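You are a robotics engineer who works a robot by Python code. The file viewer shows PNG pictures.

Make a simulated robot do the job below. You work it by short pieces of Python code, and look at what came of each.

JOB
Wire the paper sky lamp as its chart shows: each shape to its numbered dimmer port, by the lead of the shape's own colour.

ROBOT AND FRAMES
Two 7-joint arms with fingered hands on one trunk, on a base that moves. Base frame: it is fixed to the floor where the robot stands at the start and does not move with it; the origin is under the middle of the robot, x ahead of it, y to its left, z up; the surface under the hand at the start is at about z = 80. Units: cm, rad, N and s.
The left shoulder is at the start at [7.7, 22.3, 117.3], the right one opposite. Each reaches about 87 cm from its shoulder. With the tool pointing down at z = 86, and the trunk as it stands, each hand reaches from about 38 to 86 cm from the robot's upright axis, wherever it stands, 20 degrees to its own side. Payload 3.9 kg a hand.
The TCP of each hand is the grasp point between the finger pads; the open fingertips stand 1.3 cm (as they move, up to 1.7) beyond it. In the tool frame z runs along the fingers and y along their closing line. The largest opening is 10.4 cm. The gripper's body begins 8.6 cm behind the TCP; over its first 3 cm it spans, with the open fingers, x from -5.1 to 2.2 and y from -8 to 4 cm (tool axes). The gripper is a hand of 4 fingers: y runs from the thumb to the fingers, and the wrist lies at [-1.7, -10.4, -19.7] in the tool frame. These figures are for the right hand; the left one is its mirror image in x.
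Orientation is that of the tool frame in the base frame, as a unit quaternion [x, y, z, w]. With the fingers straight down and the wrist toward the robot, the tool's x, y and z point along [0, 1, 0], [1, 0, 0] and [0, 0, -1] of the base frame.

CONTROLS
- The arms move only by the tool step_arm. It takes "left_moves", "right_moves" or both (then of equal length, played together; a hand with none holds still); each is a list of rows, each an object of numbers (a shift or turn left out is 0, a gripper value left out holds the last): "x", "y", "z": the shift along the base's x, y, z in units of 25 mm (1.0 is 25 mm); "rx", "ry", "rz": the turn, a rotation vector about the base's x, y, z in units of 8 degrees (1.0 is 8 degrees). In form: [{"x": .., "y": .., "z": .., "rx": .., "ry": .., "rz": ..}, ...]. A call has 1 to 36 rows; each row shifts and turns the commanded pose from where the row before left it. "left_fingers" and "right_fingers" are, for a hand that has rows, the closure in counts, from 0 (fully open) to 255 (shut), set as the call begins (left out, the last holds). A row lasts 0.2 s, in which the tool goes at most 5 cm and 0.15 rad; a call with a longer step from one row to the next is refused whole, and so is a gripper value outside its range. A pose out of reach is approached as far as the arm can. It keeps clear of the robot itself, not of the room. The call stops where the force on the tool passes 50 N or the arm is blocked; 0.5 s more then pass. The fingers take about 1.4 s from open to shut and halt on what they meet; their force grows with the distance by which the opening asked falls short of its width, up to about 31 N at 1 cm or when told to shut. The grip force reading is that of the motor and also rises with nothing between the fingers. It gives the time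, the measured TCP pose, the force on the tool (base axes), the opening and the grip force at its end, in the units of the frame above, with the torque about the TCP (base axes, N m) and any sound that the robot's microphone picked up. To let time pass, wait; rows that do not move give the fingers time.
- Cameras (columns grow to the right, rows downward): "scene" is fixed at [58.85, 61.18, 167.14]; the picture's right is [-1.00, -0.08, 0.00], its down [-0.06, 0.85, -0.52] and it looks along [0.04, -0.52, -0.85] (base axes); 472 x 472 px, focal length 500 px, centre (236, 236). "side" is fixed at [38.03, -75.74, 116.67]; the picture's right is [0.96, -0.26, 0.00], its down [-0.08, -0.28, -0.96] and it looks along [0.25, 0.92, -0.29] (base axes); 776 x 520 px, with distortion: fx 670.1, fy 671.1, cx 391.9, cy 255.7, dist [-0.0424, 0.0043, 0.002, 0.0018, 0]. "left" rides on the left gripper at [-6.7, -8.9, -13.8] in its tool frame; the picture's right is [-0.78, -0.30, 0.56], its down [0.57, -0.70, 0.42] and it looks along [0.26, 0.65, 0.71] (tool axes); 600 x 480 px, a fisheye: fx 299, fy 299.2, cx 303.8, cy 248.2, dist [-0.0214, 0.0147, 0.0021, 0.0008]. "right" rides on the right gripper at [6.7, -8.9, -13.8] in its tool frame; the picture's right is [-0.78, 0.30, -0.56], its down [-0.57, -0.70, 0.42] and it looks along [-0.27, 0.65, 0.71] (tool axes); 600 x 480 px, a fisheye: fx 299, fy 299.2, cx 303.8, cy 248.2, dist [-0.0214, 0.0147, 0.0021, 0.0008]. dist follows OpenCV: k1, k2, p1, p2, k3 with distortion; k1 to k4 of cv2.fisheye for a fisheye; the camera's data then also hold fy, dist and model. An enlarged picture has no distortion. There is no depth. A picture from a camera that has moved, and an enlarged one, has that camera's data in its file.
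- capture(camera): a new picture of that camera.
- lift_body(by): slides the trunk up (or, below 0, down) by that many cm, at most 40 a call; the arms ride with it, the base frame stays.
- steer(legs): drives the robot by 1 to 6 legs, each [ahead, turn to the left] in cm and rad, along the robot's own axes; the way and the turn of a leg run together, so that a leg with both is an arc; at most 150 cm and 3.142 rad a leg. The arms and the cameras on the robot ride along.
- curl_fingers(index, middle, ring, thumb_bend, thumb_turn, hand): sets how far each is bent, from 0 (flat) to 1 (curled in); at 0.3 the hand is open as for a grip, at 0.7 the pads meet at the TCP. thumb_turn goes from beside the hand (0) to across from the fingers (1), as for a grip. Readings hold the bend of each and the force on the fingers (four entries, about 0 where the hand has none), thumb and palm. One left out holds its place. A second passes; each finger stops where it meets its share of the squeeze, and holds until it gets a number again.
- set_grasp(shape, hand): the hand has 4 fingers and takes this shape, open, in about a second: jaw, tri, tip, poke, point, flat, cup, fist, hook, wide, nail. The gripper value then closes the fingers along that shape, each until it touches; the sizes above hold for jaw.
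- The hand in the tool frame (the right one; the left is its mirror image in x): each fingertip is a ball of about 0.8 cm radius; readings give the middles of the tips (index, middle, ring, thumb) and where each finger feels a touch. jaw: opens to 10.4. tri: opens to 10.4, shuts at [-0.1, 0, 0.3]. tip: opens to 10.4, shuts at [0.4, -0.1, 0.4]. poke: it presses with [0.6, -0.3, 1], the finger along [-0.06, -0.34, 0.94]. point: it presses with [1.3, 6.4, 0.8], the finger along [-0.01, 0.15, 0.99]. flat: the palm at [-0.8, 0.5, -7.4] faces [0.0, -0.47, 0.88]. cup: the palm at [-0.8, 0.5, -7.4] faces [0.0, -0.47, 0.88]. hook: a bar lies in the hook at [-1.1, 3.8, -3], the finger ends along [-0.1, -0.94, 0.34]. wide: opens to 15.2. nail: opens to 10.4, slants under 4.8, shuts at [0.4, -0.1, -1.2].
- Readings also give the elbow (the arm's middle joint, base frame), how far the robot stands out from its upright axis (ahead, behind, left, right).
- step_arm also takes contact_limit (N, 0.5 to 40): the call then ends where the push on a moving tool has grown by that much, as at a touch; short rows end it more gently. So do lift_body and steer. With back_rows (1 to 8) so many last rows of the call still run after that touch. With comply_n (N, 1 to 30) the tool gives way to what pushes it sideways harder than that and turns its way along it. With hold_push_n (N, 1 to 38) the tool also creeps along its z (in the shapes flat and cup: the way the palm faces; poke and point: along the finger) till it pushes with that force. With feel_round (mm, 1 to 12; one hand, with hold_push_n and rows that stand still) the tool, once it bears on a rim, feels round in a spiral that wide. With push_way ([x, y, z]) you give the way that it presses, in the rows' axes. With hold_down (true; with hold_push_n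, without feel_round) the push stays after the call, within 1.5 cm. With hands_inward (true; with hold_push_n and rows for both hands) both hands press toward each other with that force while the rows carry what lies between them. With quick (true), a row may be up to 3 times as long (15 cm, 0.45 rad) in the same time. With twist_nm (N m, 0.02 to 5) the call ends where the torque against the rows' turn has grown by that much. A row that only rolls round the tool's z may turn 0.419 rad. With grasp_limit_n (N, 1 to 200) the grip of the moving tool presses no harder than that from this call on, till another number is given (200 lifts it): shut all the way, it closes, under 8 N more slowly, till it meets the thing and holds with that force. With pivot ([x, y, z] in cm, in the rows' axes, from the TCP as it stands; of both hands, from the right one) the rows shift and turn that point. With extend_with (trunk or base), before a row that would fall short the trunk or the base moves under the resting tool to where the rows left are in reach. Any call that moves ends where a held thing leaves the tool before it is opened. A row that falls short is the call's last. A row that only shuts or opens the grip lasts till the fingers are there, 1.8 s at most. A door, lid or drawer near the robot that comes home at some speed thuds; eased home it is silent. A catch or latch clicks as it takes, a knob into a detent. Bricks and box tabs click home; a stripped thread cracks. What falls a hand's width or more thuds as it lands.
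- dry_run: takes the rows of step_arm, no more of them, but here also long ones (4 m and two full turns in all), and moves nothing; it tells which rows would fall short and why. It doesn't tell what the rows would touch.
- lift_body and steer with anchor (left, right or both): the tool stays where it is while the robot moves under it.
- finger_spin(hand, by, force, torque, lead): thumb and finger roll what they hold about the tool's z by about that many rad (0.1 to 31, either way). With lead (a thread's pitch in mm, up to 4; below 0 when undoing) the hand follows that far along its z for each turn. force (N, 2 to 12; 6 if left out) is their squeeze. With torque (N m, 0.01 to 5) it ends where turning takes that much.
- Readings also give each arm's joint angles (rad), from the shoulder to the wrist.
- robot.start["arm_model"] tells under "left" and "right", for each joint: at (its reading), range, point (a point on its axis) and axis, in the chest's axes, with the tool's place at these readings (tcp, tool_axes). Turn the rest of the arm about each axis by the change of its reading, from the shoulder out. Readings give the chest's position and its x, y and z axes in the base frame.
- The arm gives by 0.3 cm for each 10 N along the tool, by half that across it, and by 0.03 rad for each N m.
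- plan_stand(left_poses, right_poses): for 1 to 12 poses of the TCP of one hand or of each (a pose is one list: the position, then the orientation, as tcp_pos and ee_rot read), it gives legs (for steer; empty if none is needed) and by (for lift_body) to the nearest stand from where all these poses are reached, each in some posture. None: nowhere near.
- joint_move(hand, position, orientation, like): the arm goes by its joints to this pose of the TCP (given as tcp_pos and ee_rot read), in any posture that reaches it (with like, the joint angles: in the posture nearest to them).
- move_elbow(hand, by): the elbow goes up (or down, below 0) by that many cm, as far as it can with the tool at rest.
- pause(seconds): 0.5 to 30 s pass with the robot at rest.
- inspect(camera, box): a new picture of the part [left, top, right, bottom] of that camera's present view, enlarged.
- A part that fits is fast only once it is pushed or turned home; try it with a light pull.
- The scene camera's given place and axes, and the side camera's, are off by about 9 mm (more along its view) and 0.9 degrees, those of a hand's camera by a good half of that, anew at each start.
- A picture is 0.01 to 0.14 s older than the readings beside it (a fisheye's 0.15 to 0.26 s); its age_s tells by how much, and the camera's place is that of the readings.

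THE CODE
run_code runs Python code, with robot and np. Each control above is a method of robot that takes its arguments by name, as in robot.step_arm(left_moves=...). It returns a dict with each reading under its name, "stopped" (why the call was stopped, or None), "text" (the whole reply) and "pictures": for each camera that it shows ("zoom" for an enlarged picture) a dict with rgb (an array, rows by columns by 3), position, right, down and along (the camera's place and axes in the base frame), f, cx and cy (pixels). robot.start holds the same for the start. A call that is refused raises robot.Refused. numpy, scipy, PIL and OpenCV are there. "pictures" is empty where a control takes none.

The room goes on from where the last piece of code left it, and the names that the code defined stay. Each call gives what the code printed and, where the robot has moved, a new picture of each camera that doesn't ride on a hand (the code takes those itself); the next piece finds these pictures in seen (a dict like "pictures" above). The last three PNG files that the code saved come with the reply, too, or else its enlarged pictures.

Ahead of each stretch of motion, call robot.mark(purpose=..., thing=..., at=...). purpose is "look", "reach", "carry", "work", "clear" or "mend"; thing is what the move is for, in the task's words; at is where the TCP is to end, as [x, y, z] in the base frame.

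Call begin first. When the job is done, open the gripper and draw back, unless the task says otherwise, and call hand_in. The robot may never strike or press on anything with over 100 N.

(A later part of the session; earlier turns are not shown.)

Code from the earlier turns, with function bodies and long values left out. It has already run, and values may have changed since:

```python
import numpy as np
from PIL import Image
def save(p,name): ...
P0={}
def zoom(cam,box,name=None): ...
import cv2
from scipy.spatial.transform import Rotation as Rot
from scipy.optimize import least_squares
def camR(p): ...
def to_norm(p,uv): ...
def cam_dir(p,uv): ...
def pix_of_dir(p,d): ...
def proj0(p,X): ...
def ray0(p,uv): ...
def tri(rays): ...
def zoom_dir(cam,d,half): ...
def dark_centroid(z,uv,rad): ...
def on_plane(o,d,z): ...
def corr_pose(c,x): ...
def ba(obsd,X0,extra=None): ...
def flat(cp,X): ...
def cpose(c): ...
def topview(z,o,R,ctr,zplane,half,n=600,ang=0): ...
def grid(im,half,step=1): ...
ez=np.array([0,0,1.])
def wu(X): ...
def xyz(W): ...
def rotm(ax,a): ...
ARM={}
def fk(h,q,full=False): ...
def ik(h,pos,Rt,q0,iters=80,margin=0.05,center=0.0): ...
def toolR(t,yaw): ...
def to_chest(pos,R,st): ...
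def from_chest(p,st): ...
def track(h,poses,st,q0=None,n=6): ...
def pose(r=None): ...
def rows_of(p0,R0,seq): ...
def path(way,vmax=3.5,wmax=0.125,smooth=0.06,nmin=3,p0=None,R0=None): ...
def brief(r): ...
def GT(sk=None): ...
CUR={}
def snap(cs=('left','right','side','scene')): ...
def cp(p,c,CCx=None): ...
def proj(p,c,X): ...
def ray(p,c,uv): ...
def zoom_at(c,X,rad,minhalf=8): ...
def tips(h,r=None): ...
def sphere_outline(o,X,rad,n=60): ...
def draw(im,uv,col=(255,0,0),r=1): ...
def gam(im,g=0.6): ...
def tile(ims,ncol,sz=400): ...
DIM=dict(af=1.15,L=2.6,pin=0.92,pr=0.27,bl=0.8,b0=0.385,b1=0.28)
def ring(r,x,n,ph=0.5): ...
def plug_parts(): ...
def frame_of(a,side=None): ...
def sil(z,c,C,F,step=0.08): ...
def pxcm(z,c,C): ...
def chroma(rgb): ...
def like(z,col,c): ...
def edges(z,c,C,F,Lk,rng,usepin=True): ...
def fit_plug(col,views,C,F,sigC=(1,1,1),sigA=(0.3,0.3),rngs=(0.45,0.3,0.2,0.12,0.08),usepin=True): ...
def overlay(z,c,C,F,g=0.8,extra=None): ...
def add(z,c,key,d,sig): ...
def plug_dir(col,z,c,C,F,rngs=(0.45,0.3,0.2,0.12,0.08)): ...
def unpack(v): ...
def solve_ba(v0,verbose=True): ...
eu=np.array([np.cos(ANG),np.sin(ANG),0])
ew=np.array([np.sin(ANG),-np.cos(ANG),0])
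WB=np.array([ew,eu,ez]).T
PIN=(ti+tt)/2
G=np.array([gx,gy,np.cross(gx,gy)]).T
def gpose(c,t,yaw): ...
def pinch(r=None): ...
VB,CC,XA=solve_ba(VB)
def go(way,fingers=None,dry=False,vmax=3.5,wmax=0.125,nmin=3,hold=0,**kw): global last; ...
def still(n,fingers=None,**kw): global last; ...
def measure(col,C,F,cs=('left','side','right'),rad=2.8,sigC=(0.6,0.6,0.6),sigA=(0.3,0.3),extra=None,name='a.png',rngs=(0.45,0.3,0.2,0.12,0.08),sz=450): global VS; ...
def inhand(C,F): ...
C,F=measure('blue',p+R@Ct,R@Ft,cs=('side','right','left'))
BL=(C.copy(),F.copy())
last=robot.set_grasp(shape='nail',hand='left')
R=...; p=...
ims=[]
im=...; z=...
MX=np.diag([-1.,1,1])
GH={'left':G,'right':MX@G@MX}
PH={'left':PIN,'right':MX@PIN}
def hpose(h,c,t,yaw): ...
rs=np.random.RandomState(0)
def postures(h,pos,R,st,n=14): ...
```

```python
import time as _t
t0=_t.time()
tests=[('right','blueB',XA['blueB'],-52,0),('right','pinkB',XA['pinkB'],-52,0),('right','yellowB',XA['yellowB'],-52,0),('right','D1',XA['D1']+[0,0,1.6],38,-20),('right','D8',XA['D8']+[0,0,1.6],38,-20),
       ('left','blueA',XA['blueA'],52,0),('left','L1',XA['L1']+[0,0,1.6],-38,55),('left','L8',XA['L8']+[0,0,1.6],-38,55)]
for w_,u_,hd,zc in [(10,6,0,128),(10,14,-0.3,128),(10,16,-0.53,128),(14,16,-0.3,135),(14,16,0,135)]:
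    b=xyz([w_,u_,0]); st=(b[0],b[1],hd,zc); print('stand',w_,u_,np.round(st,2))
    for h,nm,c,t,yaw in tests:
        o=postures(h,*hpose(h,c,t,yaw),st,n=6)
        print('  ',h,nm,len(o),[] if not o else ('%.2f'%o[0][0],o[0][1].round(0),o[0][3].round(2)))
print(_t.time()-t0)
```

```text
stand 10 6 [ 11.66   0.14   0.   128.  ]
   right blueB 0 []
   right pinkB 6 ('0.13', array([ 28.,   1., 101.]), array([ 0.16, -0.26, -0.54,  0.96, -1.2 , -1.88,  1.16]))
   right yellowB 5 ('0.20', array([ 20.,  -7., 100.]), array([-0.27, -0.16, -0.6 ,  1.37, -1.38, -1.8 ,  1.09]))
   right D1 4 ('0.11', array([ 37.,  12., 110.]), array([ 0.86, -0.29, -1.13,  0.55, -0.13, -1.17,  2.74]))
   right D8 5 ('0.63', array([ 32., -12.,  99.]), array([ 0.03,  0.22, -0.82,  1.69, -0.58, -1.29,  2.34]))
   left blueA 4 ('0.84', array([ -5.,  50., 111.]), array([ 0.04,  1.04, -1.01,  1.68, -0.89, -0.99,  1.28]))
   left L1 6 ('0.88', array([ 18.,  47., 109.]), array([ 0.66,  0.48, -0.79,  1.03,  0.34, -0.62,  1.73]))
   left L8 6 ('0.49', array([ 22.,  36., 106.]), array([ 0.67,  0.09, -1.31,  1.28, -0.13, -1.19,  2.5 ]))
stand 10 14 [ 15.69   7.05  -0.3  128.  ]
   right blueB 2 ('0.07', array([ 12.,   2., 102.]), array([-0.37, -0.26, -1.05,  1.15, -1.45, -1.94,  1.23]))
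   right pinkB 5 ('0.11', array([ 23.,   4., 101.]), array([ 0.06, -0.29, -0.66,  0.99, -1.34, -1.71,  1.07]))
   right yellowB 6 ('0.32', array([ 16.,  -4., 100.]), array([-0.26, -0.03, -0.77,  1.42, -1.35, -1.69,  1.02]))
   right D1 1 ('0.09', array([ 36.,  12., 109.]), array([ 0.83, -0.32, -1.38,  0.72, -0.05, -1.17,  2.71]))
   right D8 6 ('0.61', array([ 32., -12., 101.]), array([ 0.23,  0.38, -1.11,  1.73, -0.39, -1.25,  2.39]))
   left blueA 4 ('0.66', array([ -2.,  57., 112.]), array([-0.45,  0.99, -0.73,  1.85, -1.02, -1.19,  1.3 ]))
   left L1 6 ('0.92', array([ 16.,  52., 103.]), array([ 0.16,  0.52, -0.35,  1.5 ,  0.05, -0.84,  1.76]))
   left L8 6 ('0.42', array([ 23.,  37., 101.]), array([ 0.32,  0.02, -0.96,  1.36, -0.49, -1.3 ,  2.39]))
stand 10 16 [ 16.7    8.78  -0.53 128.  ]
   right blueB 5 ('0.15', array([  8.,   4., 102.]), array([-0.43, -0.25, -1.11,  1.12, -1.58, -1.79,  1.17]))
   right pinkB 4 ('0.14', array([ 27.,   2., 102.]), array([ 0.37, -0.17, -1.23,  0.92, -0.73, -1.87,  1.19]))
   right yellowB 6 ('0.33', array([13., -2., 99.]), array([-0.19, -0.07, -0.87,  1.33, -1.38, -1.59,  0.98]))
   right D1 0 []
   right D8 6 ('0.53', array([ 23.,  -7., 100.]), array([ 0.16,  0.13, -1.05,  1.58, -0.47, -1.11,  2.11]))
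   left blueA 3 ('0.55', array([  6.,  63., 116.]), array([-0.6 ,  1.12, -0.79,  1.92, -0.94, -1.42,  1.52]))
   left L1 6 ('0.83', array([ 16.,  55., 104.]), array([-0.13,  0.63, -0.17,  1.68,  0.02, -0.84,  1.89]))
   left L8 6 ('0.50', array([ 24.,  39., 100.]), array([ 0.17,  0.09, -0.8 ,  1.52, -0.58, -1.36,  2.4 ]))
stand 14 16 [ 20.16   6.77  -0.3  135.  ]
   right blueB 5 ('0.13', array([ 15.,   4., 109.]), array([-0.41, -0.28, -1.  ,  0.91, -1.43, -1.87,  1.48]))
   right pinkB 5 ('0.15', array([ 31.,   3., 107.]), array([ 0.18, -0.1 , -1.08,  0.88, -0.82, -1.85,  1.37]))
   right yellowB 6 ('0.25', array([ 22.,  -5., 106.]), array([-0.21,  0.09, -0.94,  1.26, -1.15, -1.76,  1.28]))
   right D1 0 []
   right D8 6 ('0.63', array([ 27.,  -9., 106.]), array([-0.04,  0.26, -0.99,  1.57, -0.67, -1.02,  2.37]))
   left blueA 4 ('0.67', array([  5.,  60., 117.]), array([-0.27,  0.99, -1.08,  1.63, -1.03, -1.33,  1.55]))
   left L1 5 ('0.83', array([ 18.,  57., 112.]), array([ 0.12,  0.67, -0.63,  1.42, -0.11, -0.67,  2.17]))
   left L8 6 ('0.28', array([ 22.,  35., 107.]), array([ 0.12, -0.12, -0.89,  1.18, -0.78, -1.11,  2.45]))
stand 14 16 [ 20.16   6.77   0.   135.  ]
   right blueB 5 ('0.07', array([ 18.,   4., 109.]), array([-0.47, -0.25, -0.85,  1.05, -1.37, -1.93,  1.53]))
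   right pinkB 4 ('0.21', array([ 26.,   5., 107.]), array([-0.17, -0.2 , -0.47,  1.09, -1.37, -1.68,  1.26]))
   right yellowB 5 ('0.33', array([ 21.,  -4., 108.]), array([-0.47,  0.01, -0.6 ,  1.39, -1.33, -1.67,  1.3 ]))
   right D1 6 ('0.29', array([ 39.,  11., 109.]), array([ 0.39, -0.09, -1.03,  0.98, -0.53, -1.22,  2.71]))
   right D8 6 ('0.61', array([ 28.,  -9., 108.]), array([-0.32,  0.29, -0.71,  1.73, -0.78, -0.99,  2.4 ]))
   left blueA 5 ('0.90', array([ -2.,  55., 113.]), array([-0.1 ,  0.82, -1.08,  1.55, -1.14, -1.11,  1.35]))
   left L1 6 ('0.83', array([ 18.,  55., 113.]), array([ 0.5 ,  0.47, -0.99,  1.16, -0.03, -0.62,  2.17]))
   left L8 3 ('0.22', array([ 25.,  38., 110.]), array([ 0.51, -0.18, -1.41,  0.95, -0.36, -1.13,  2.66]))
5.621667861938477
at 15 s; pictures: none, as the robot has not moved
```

```python
def apose(c,t,yaw,roll=0,h='left'):
    R=toolR(t,yaw)@GH[h].T
    ax=WB@rotm(ez,np.radians(yaw))@np.array([0,1.,0])
    R=rotm(ax,np.radians(-roll))@R     # roll>0 raises the index side
    return np.asarray(c)-R@PH[h],R
cA=XA['pinkA']-0.3*eu; cA[2]=84.0
w2=apose(cA,51,0,1.5)
print('check roll',wu(w2[1]@G[:,1]),'camera',wu(w2[0]+w2[1]@np.array([-6.7,-8.9,-13.8])))
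w1=apose(xyz([45,42,90]),15,0,0)
go([w1,w2],dry=True)
robot.mark(purpose='reach',thing='pink lead, left plug',at=[float(v) for v in apose(XA['pinkA']+[0,0,0.45]-0.3*eu,51,0,1.5)[0]])
last=robot.set_grasp(shape='tip',hand='left')
go([w1,w2],fingers=212,hold=2)
print(wu(tips('left')))
snap()
p,R=pose(); camp=p+R@np.array([-6.7,-8.9,-13.8])
save(zoom_at('side',camp,7),'a.png'); ZC=zoom_at('scene',camp,9); save(ZC,'b.png')
C,F=measure('pink',XA['pinkA'],frame_of(eu),cs=('left','side','scene'),sigA=(0.02,0.1),name='c.png')
```

```text
check roll [1.    0.    0.026] camera [45.839 43.373 85.947]
16 rows; every row is in reach
left fingertips at the last pose, as now bent (base frame): [[76.8, 22.5, 85.1], [73.6, 22.5, 88.1], [73.0, 23.3, 90.0], [73.5, 24.3, 84.8]]
t 20.1 stopped None tcp(w,u,z) [53.106 59.415 84.55 ] F [-0.1 -0.1  0.1] Tq [0.01, 0.0, 0.0] width 1.75 grip 0.1 ff [0.0, 0.1, 0.0, 0.0, 0.0, 0.0]
   tips [-0.79, 1.6, 0.37] [0.05, -1.77, 0.29] q [0.7, 0.581, -0.932, 1.201, -0.372, -0.909, 0.717] elbow [  7.  44. 100.] chest [-0.06, 0.02, 117.22]
   > left joints allow a turn about the tool's z of: [1.745, -1.222]
   err [-0.086 -0.035  0.019] [ 0.12  0.06 -0.18]
[[54.885 59.435 84.154]
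 [52.179 56.527 88.127]
 [51.224 56.917 89.972]
 [51.417 59.429 83.945]]
plug [53.228 59.828 80.566] axis [-0.035  0.999  0.037] [('left', 62, 0.012), ('side', 52, 0.009), ('scene', 87, 0.009)]
at 20 s; pictures: scene, side, a.png, b.png, c.png
```

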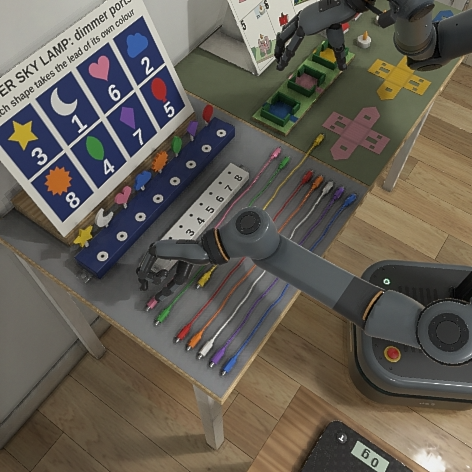

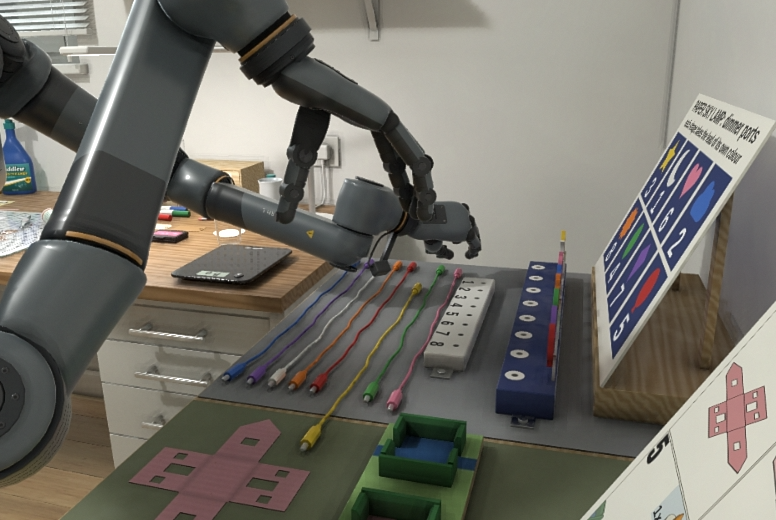

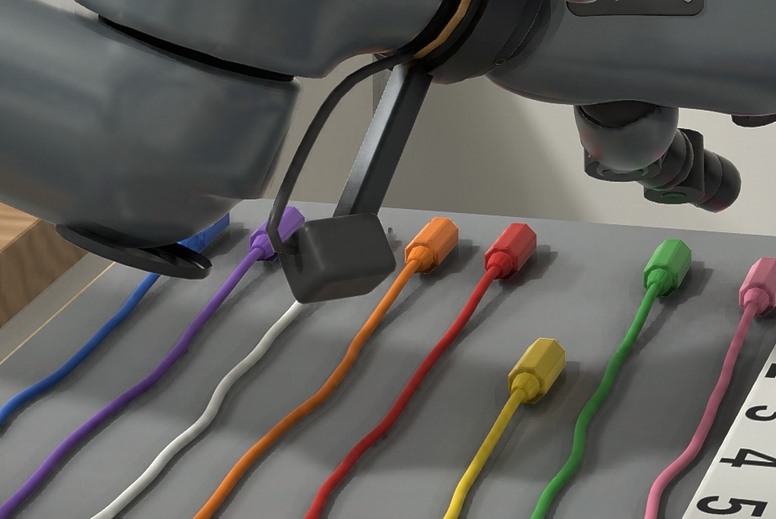

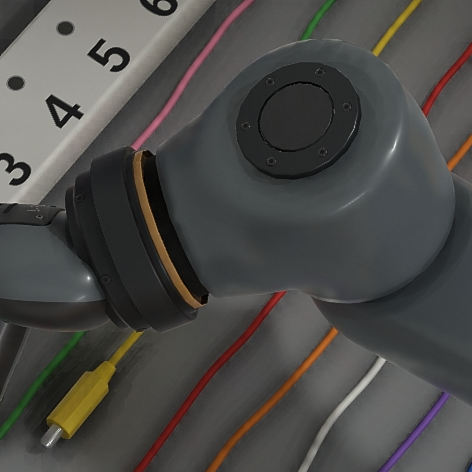

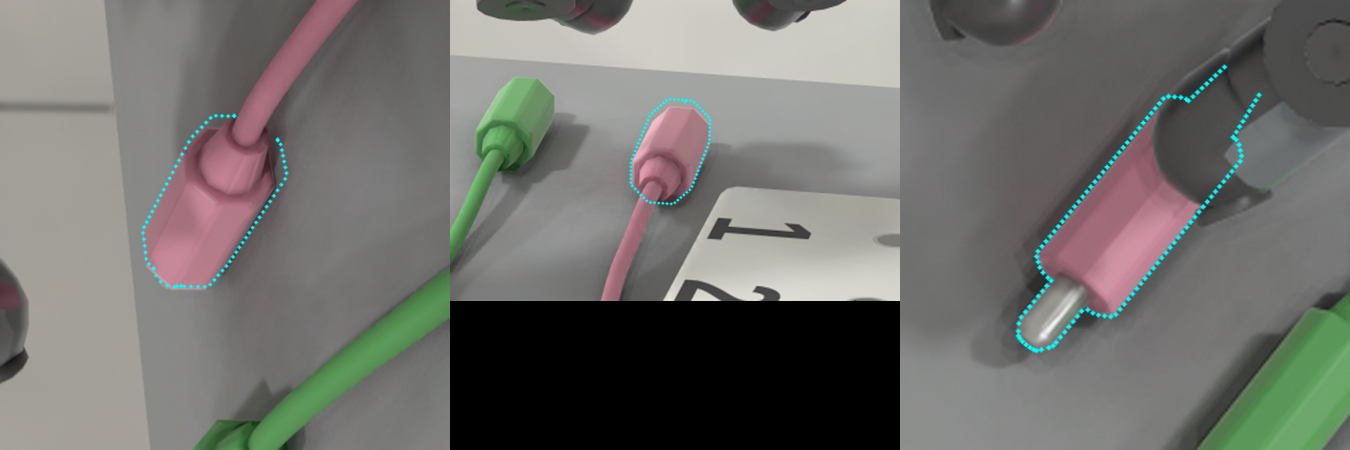

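```python
# forearm's lowest edge, taken at the wrist's distance
q=np.array(last['left_joint angles']); Pj=fk('left',q,True)[2]+np.array(last['chest position']); print('wrist',wu(Pj[5]),'axis6',wu(fk('left',q,True)[3][5]))
zs=zoom_at('side',camp,7)
o,d=ray(zs,'side',(190,277)); print('forearm low',wu(o+d*((Pj[5]-o)@eu)/(d@eu)))
o,d=ray(zs,'side',(305,302)); print('camera low',wu(o+d*((camp-1.5*eu-o)@eu)/(d@eu)))
cA=np.array([C[0],C[1],0])-0.3*eu+0.05*ew
go([apose(cA+[0,0,81.6],53,0,1.5)],vmax=1.2)
go([apose(cA+[0,0,80.75],53,0,1.5)],vmax=0.25,contact_limit=2.5); print(last.get('left_touch')); print(wu(tips('left')))
```

```text
wrist [41.424 43.665 95.384] axis6 [-0.263 -0.227 -0.938]
forearm low [39.996 43.665 84.941]
camera low [43.843 41.859 85.117]
t 21.4 stopped None tcp(w,u,z) [53.287 59.462 82.   ] F [-0.2 -0.3 -0.1] Tq [-0.01, 0.0, 0.02] width 1.75 grip 0.1 ff [0.0, 0.0, 0.0, 0.0, 0.0, 0.1]
   tips [-0.79, 1.6, 0.37] [0.05, -1.77, 0.29] q [0.71, 0.546, -0.986, 1.101, -0.454, -0.887, 0.815] elbow [ 8. 43. 99.] chest [0.0, 0.08, 117.25]
   > left joints allow a turn about the tool's z of: [1.745, -1.047]
   err [ 0.062  0.009 -0.128] [0.06 0.01 0.22]
t 23.1 stopped stopped in row 5 (left hand): the force on the tool changed by as much as was asked; the commanded pose now lies on the row's line, as far along as the tool got tcp(w,u,z) [53.169 59.486 81.6  ] F [ 0.2 -0.1  0.9] Tq [0.04, 0.06, -0.01] width 1.76 grip 0.0 ff [0.0, 0.0, 0.0, 0.0, 1.6, 0.0]
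   tips [-0.79, 1.6, 0.37] [0.14, -1.71, 0.35] q [0.707, 0.539, -0.99, 1.084, -0.466, -0.878, 0.829] elbow [ 8. 42. 99.] chest [-0.03, 0.08, 117.25]
   > left joints allow a turn about the tool's z of: [1.745, -1.047]
   > stopped in row 5 (left hand): the force on the tool changed by as much as was asked; the commanded pose now lies on the row's line, as far along as the tool got
   err [-0.056  0.033  0.322] [0.06 0.01 0.22]
[None, None, None, [-0.39, -2.1, 1.28]]
[[54.948 59.534 81.207]
 [52.261 56.47  85.074]
 [51.3   56.788 86.93 ]
 [51.514 59.617 81.041]]
at 23 s; pictures: scene, side, 317_zoom.png
```

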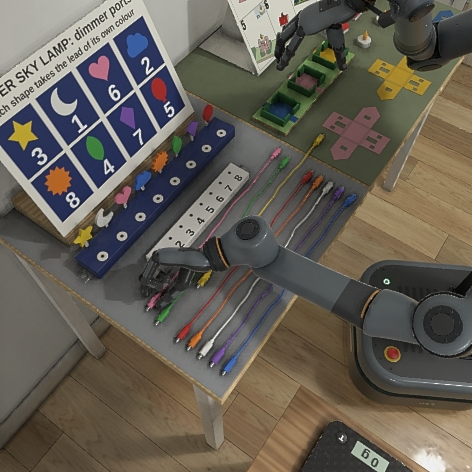

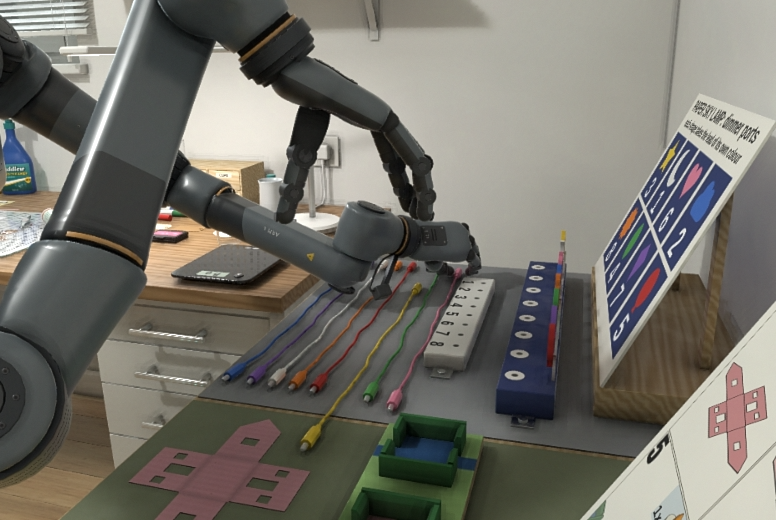

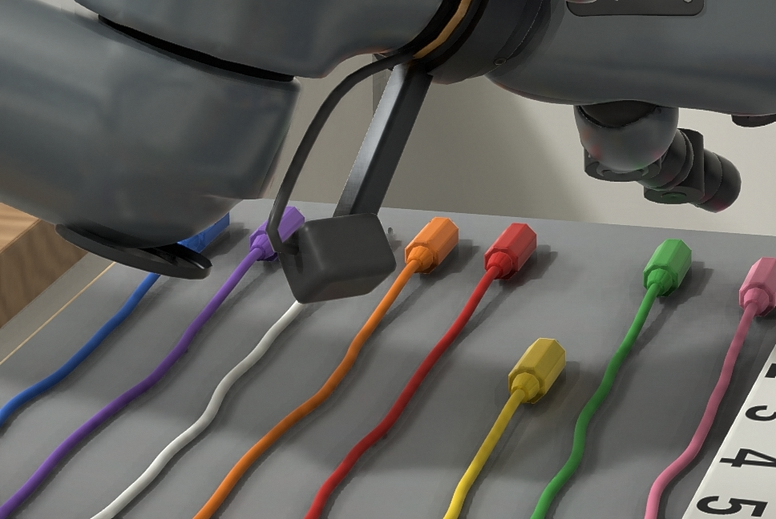

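```python
still(2,hold_push_n=4,push_way=[0,0,-1]); print(wu(tips('left'))[[0,3]])
still(4,fingers=255,grasp_limit_n=4,hold_push_n=4,push_way=[0,0,-1]); print(wu(tips('left'))[[0,3]])
C,F=measure('pink',C,frame_of(eu),cs=('left','side','scene'),sigA=(0.05,0.2),rad=2.5); Ct,Ft=inhand(C,F)
save(zoom_at('side',pose()[0]+[0,0,2]-16*eu-8*ew,9),'b.png')
```

```text
t 23.8 stopped None tcp(w,u,z) [53.15  59.498 81.59 ] F [0.2 0.5 3.9] Tq [0.05, 0.05, -0.04] width 1.87 grip 0.0 ff [0.0, 0.0, 0.0, 0.0, 3.6, 0.0]
   tips [-0.79, 1.6, 0.37] [-0.05, -1.75, 0.24] q [0.709, 0.538, -0.99, 1.08, -0.469, -0.876, 0.831] elbow [ 8. 42. 99.] chest [-0.04, 0.06, 117.13]
   > left joints allow a turn about the tool's z of: [1.745, -1.047]
   touch [None, None, None, [-0.29, -2.1, 1.23]]
[[54.929 59.547 81.199]
 [51.508 59.426 80.942]]
t 25.9 stopped None tcp(w,u,z) [53.249 59.348 81.43 ] F [0.3 0.1 3.6] Tq [0.01, 0.01, -0.01] width 0.69 grip 3.9 ff [4.7, 0.0, 0.0, 0.0, 4.4, 0.0]
   tips [-0.81, 0.94, 0.5] [0.07, -1.26, 0.38] q [0.705, 0.538, -0.99, 1.079, -0.473, -0.874, 0.836] elbow [ 8. 42. 99.] chest [-0.01, 0.06, 117.12]
   > left joints allow a turn about the tool's z of: [1.745, -1.047]
   touch [[-0.8, 0.53, 0.7], None, None, [-0.25, -0.83, 0.59]]
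[[54.413 59.398 80.772]
 [52.048 59.524 80.917]]
plug [53.387 59.801 80.587] axis [ 0.11   0.987 -0.12 ] [('left', 39, 0.018), ('side', 37, 0.024), ('scene', 100, 0.014)]
   in hand: pinch in plug axes [-0.383  0.117  0.214] tilt 60.2 skew 6.3
at 26 s; pictures: scene, side, a.png, b.png
```

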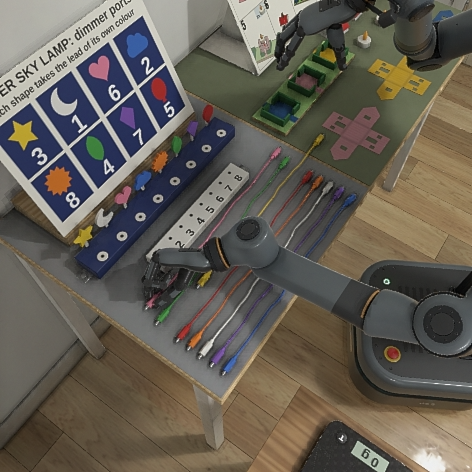

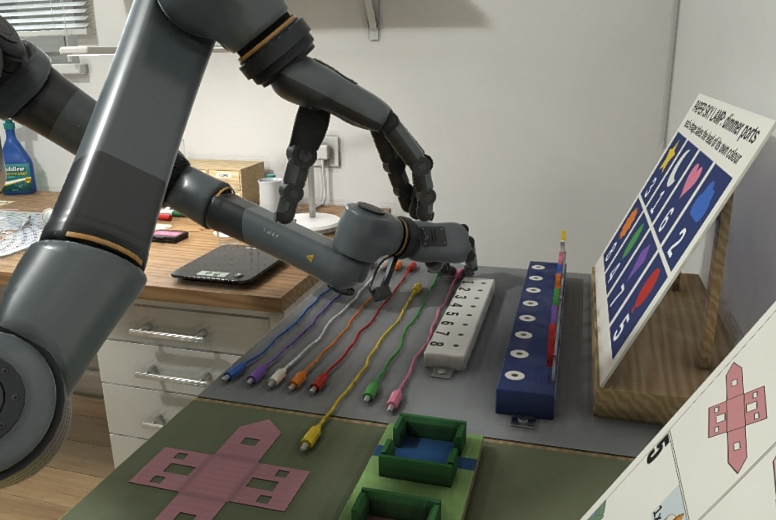

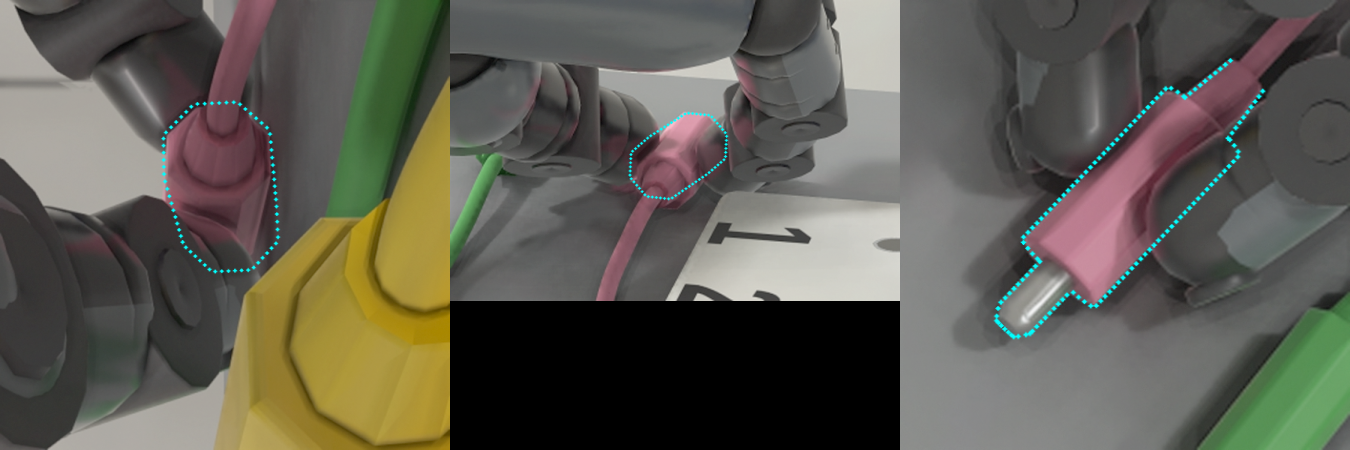

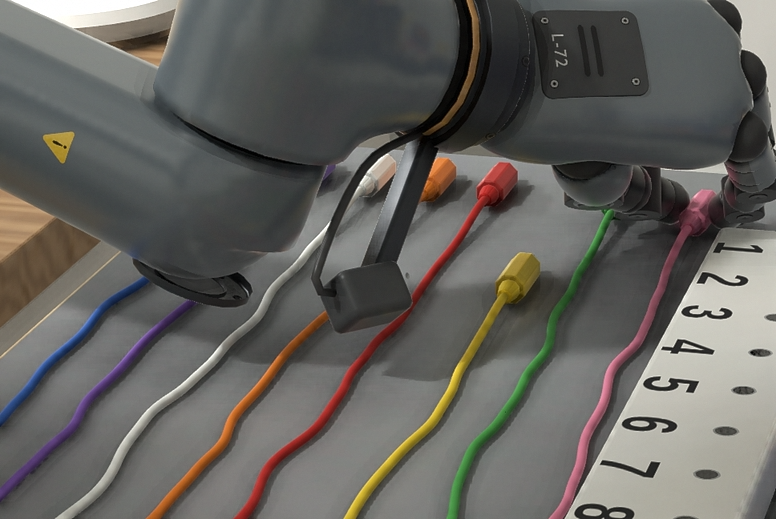

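```python
robot.mark(purpose='carry',thing='pink lead, left plug',at=[float(v) for v in XA['L3']+[0,0,2]])
p,R=pose()
go([(p+[0,0,3.0],R)],vmax=0.8,hold=2); print(last.get('left_touch'))
p,R=pose()
C,F=measure('pink',p+R@Ct,R@Ft,cs=('side','scene','left'),rad=2.5); Ct,Ft=inhand(C,F)
```

```text
t 27.6 stopped None tcp(w,u,z) [53.254 59.478 84.16 ] F [0.9 0.5 0.2] Tq [0.01, -0.02, 0.0] width 0.66 grip 2.9 ff [2.7, 0.0, 0.1, 0.1, 2.5, 0.1]
   tips [-0.81, 0.94, 0.5] [0.07, -1.26, 0.38] q [0.707, 0.572, -0.955, 1.175, -0.415, -0.918, 0.75] elbow [  8.  43. 100.] chest [0.0, -0.08, 117.03]
   > left joints allow a turn about the tool's z of: [1.745, -1.222]
   err [ 0.005  0.13  -0.27 ] [0.02 0.14 0.06]
[[-0.64, 0.29, 0.47], None, None, [-0.35, -0.82, 0.41]]
plug [53.327 59.841 83.35 ] axis [ 0.094  0.989 -0.116] [('side', 37, 0.033), ('scene', 88, 0.017), ('left', 35, 0.027)]
   in hand: pinch in plug axes [-0.283  0.069  0.193] tilt 59.9 skew 5.4
at 28 s; pictures: scene, side, a.png
```

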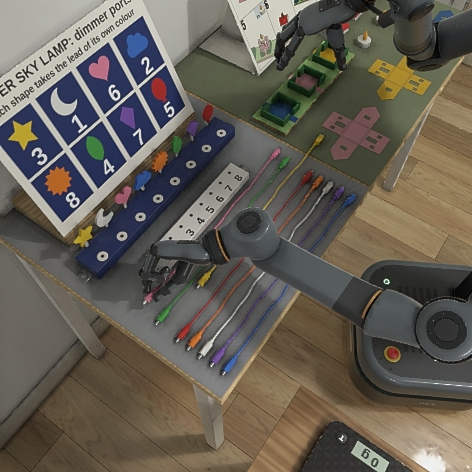

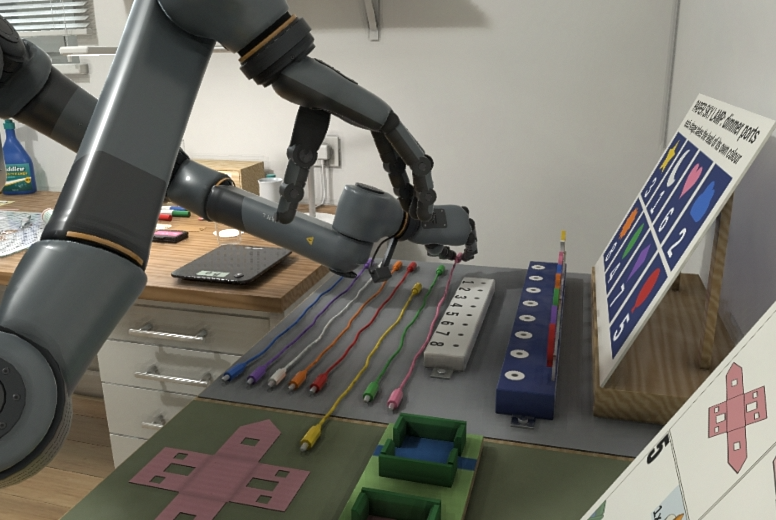

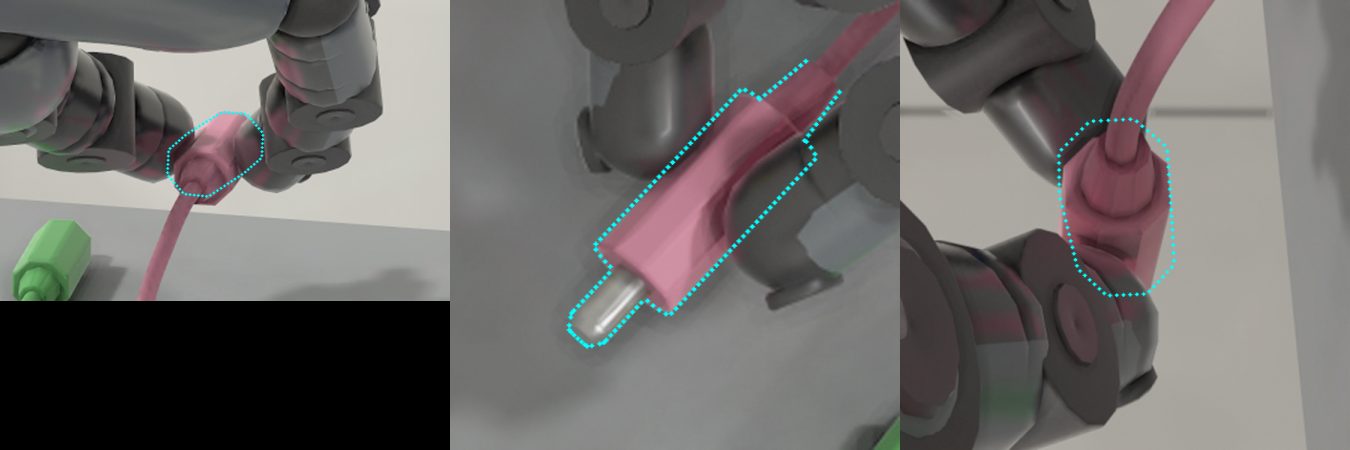

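```python
def nominal(h,r=None):
    r=r or last; R=Rot.from_quat(r[h+'_ee_rot']).as_matrix(); return np.array(r[h+'_tcp_pos']),R
LOG=[]
def fit_plug(col,views,C,F,sigC=(1,1,1),sigA=(0.3,0.3),rngs=(0.45,0.3,0.2,0.12,0.08),usepin=True,sigR=0.3):
    C0=np.array(C,float);F0=F.copy(); n=len(views); v=np.zeros(6+3*n)
    def ps(v,i=None):
        C=C0+F0@v[:3]
        if i is not None: C=C+v[6+3*i:9+3*i]
        return C,F0@Rot.from_rotvec([0,v[3],v[4]]).as_matrix()@rotm(np.array([1.,0,0]),v[5])
    sg=np.r_[sigC,sigA,sigR,np.concatenate([[0.15 if c=='left' else 0.04]*3 for z,c in views])]
    Ls=[like(z,col,c) for z,c in views]
    for rng in rngs:
        E=[edges(z,c,*ps(v,i),Ls[i],rng,usepin) for i,(z,c) in enumerate(views)]
        def res(v):
            r=[v/sg]
            for i,((z,c),(M,N,Q,sc)) in enumerate(zip(views,E)):
                if len(M):
                    C,F=ps(v,i); e=((proj(z,c,C+M@F.T)-Q)*N).sum(1)/sc/max(0.025,rng/4)
                    r.append(np.sign(e)*np.sqrt(np.log1p(e*e)))
            return np.concatenate(r)
        s=least_squares(res,v); v=s.x
    C,F=ps(v); info=[]
    global OFFS; OFFS=[v[6+3*i:9+3*i] for i in range(n)]
    for i,((z,c),e) in enumerate(zip(views,E)):
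        Ci,_=ps(v,i)
        info.append((c,len(e[0]),round(float(np.median(np.abs(((proj(z,c,Ci+e[0]@F.T)-e[2])*e[1]).sum(1)/e[3]))),3) if len(e[0]) else None,round(float(np.linalg.norm(OFFS[i])),2)))
    return C,F,info,E
def measure(col,C,F,cs=('left','side','right'),rad=2.8,sigC=(0.6,0.6,0.6),sigA=(0.3,0.3),extra=None,name='a.png',rngs=(0.45,0.3,0.2,0.12,0.08),sz=400,sigR=0.2):
    snap(cs); vs=[(zoom_at(c,C+0.5*F[:,0],rad),c) for c in cs]; vs=[v for v in vs if v[0] is not None]
    C,F,info,E=fit_plug(col,vs,C,F,sigC=sigC,sigA=sigA,rngs=rngs,sigR=sigR)
    print('plug',wu(C),'axis',wu(F[:,0]),info)
    Image.fromarray(tile([overlay(z,c,C+o,F,0.7,extra) for (z,c),o in zip(vs,OFFS)],len(vs),sz if len(vs)<4 else 340)).save(name)
    global VS; VS=vs
    return C,F
p,R=pose()
C,F=measure('pink',C,frame_of(F[:,0]*[1,1,0]),cs=('side','scene','left'),rad=2.5,name='b.png'); Ct,Ft=inhand(C,F)
def upright(tip,yaw,t):
    """hand pose that stands the held plug upright with its pin's end at tip"""
    R=toolR(t,yaw)@G.T; a=R@Ft[:,0]; ax=np.cross(a,-ez); R=rotm(ax,np.arctan2(np.linalg.norm(ax),-a[2]))@R
    return np.asarray(tip)-R@(Ct+Ft[:,0]*(DIM['L']/2+DIM['pin'])),R
w1=apose(xyz([54,57,89]),40,5); w2=upright(xyz([59,45,88.5]),70,-37)
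go([w1,w2],dry=True)
```

```text
plug [53.379 59.798 83.284] axis [ 0.055  0.998 -0.04 ] [('side', 57, 0.021, 0.01), ('scene', 91, 0.007, 0.02), ('left', 41, 0.019, 0.21)]
   in hand: pinch in plug axes [-0.226  0.199  0.24 ] tilt 55.4 skew 3.3
18 rows; every row is in reach
left fingertips at the last pose, as now bent (base frame): [[74.2, 9.9, 91.1], [70.1, 12.2, 94.9], [68.2, 13.1, 94.6], [72.2, 8.6, 91.1]]
at 28 s; pictures: scene, side, b.png
```

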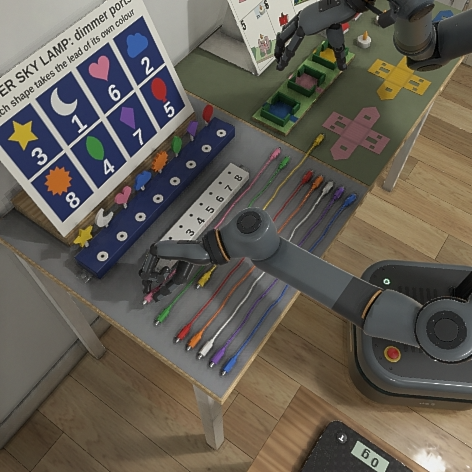

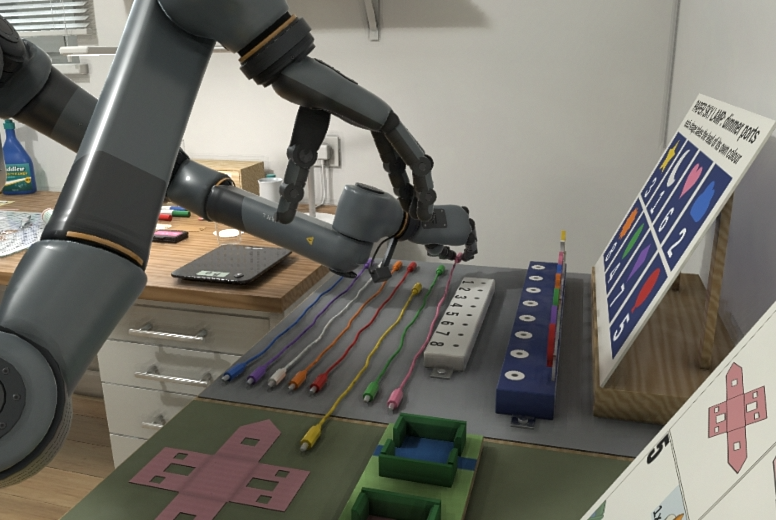

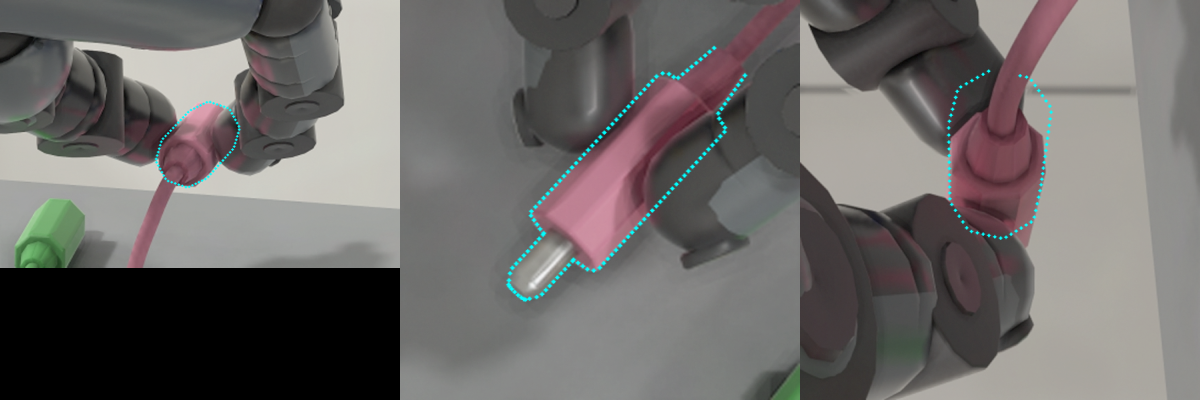

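```python
go([w1,w2],fingers=255,grasp_limit_n=8,hold=2,vmax=2.5,wmax=0.11); print(last.get('left_touch'))
p,R=pose()
C,F=measure('pink',p+R@Ct,R@Ft,cs=('side','scene','right','left'),rad=2.8); Ct,Ft=inhand(C,F)
save(zoom_at('side',xyz([58,38,86]),17),'b.png'); save(CUR['right'],'c.png')
```

```text
t 32.1 stopped None tcp(w,u,z) [58.053 45.12  91.2  ] F [-0.7 -0.5  0.1] Tq [-0.01, 0.04, -0.03] width 0.59 grip 3.5 ff [3.1, 0.1, 0.0, 0.0, 2.9, 0.0]
   tips [-0.81, 0.94, 0.5] [0.07, -1.26, 0.38] q [0.689, 0.199, -0.449, 1.403, -0.005, -1.403, 1.785] elbow [13. 35. 97.] chest [0.0, -0.06, 117.02]
   > left joints allow a turn about the tool's z of: [1.571, -1.396]
   err [-0.105 -0.097  0.119] [ 0.14 -0.33  0.11]
[[-0.57, 0.27, 0.46], None, None, [-0.33, -0.63, 0.33]]
plug [59.164 44.979 90.614] axis [ 0.044  0.156 -0.987] [('side', 67, 0.03, 0.02), ('scene', 12, 0.026, 0.03), ('right', 44, 0.009, 0.04), ('left', 47, 0.019, 0.15)]
   in hand: pinch in plug axes [-0.486  0.359  0.428] tilt 54.7 skew 12.3
at 32 s; pictures: scene, side, a.png, b.png, c.png
```

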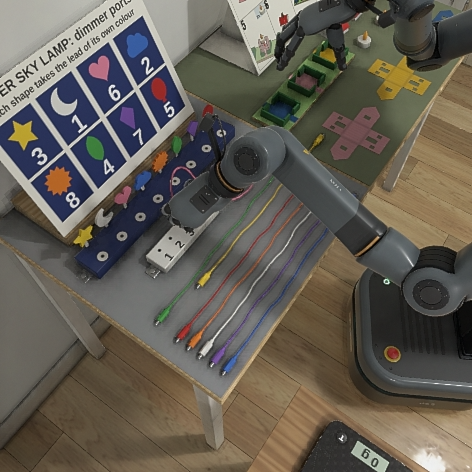

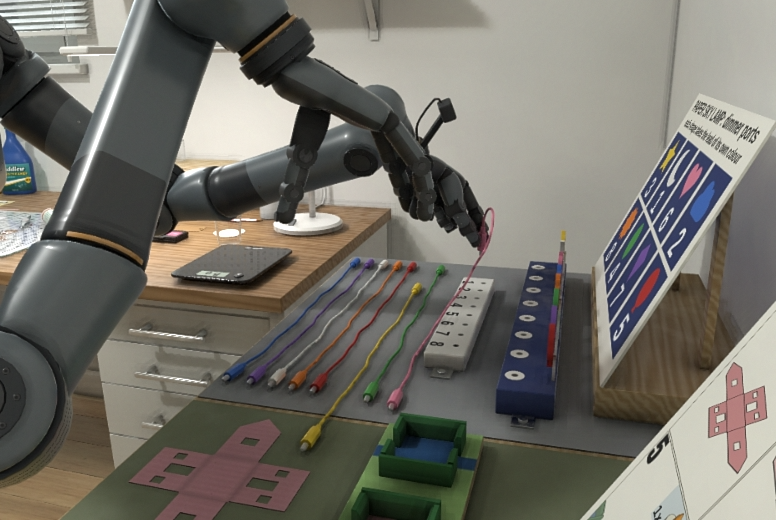

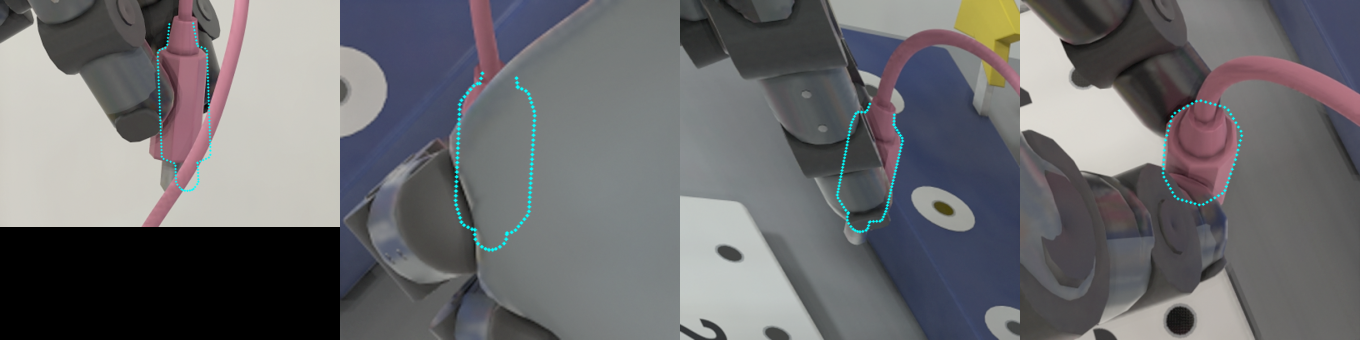

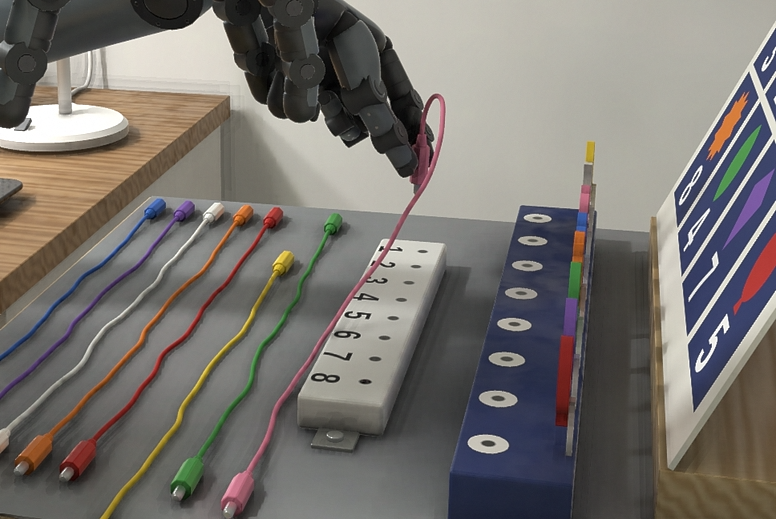

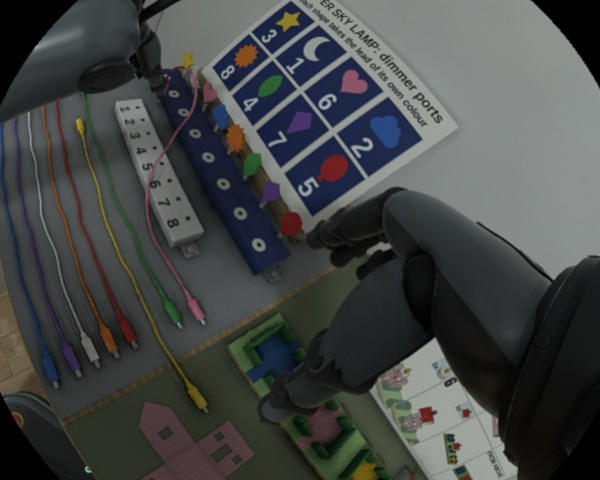

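```python
def ticks(im,step=50):
    im=im.copy(); H,W=im.shape[:2]
    for x in range(0,W,step):
        cv2.line(im,(x,0),(x,8),(255,255,0),1); 
        if x%100==0: cv2.putText(im,str(x),(x+2,20),0,0.4,(255,255,0),1)
    for y in range(0,H,step):
        cv2.line(im,(0,y),(8,y),(255,255,0),1)
        if y%100==0: cv2.putText(im,str(y),(10,y+4),0,0.4,(255,255,0),1)
    return im
VD={c:z for z,c in VS}
for c,n in (('side','a.png'),('right','b.png'),('left','c.png')): Image.fromarray(ticks(gam(VD[c]['rgb'],0.7))).save(n)
print(last['text'])
```

```text
time_s: 32.1
left_tcp_pos: [72.88, 9.72, 91.2]
left_ee_rot: [0.268, 0.916, -0.166, 0.247]
left_wrist_force: [-0.9, -0.1, 0.1]
left_mean force: [0.0, -0.25, -0.04]
left_wrist_torque: [-0.01, 0.04, -0.03]
left_gripper_width: 0.59
left_grip_force: 3.5
left_shape: tip
left_bend: [0.69, 0.98, 0.99, 0.67, 1.0]
left_finger forces: [3.1, 0.1, 0.0, 0.0, 2.9, 0.0]
left_fingertips: [[-0.81, 0.94, 0.5], [1.09, -0.24, -5.26], [3.05, -0.55, -6.09], [0.07, -1.26, 0.38]]
left_touch: [[-0.57, 0.27, 0.46], -, -, [-0.33, -0.63, 0.33]]
left_joint angles: [0.689, 0.199, -0.449, 1.403, -0.005, -1.403, 1.785]
left_elbow: [28.72, 24.33, 96.85]
right_tcp_pos: [49.34, -17.77, 102.79]
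right_ee_rot: [0.707, 0.707, 0.0, 0.0]
right_wrist_force: [-0.4, -0.5, 0.1]
right_mean force: [0.23, 0.36, -0.16]
right_wrist_torque: [0.03, 0.01, -0.02]
right_gripper_width: 10.37
right_grip_force: 0.1
right_shape: jaw
right_bend: [0.3, 0.3, 0.3, 0.3, 0.98]
right_finger forces: [0.1, 0.0, 0.0, 0.1, 0.0, 0.0]
right_fingertips: [[1.2, 5.81, 0.31], [-1.12, 6.03, 0.35], [-3.52, 5.9, -0.03], [-0.01, -6.04, 0.14]]
right_joint angles: [0.442, 0.515, -0.278, 2.393, 0.403, -2.0, 0.702]
right_elbow: [22.52, -34.58, 95.5]
left joints allow a turn about the tool's z of: [1.571, -1.396]
trunk travel left (down, up): [-62.4, 31.6]
robot x, y, heading: [0.07, 0.15, 0.0]
stands out: [75.5, 23.5, 31.5, 41.9]
chest position: [0.0, -0.06, 117.02]
chest axes: [[1.0, 0.0, -0.0002], [0.0, 1.0, -0.0001], [0.0002, 0.0001, 1.0]]
at 32 s; pictures: a.png, b.png, c.png
```

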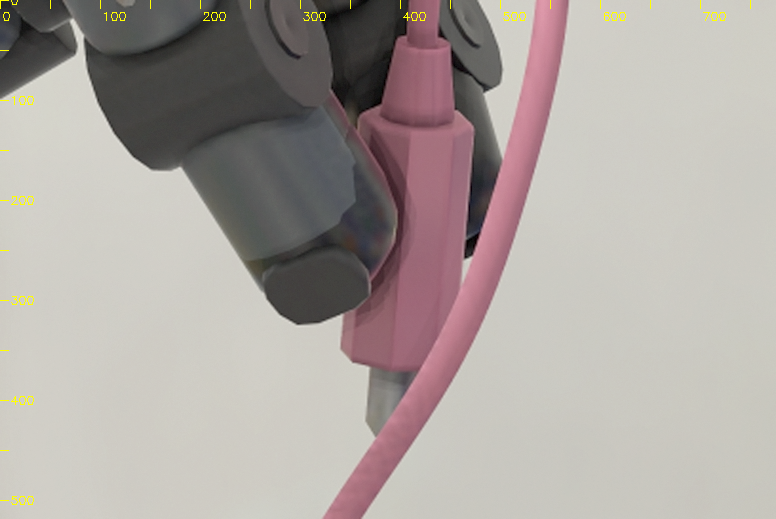

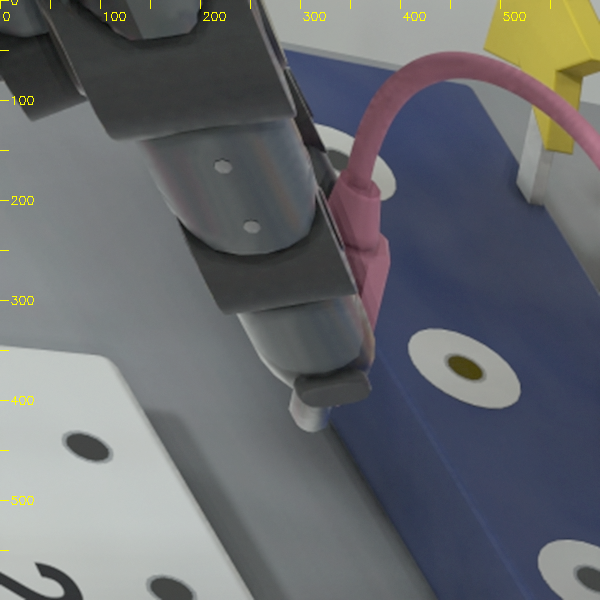

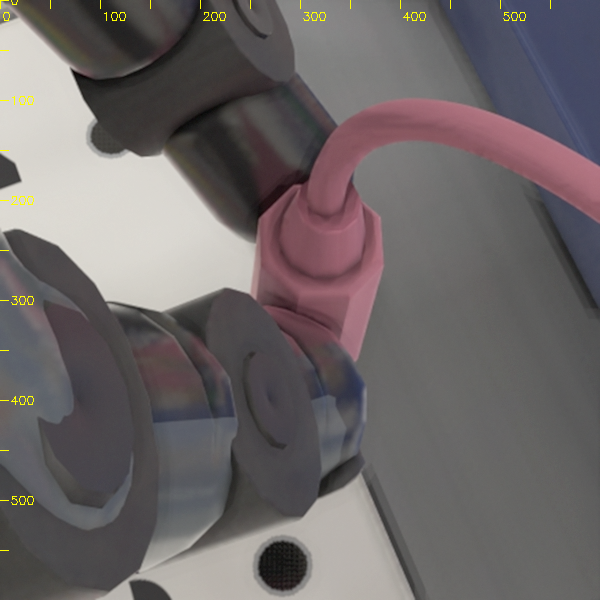

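```python
TIPL=DIM['L']/2+DIM['pin']; BOOTL=DIM['L']/2+DIM['bl']
def from_clicks(tipc,bootc,C,F):
    def res(v):
        Cc=v[:3]; a=v[3:]/np.linalg.norm(v[3:]); r=[(np.linalg.norm(v[3:])-1)*10]+list((Cc-C)/2)+list((a-F[:,0])/1.0)
        for cl,l in ((tipc,TIPL),(bootc,-BOOTL)):
            for c,uv in cl.items():
                o,d=ray(VD[c],c,uv); r+=list(np.cross(Cc+a*l-o,d)/(0.15 if c=='left' else 0.03))
        return np.array(r)
    s=least_squares(res,np.r_[C,F[:,0]]); a=s.x[3:]/np.linalg.norm(s.x[3:])
    print('click fit',wu(s.x[:3]),wu(a),'cost',round(s.cost,1))
    return s.x[:3],frame_of(a,F[:,1])
C,F=from_clicks({'side':(389,439),'right':(308,421)},{'side':(422,41),'right':(358,184),'left':(325,203)},C,F)
C,F=measure('pink',C,F,cs=('side','right','left'),rngs=(0.15,0.12,0.08),sigC=(.1,.1,.1),sigA=(0.05,0.05),sigR=0.4); Ct,Ft=inhand(C,F)
print(OFFS)
```

```text
click fit [59.059 44.779 90.666] [-0.041  0.018 -0.999] cost 2.8
plug [59.063 44.792 90.631] axis [-0.047  0.015 -0.999] [('side', 79, 0.01, 0.01), ('right', 52, 0.005, 0.01), ('left', 41, 0.01, 0.22)]
   in hand: pinch in plug axes [-0.41   0.165  0.48 ] tilt 52.5 skew 2.9
[array([0.   , 0.004, 0.005]), array([ 0.009, -0.004,  0.004]), array([-0.101,  0.023, -0.195])]
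at 32 s; pictures: a.png
```

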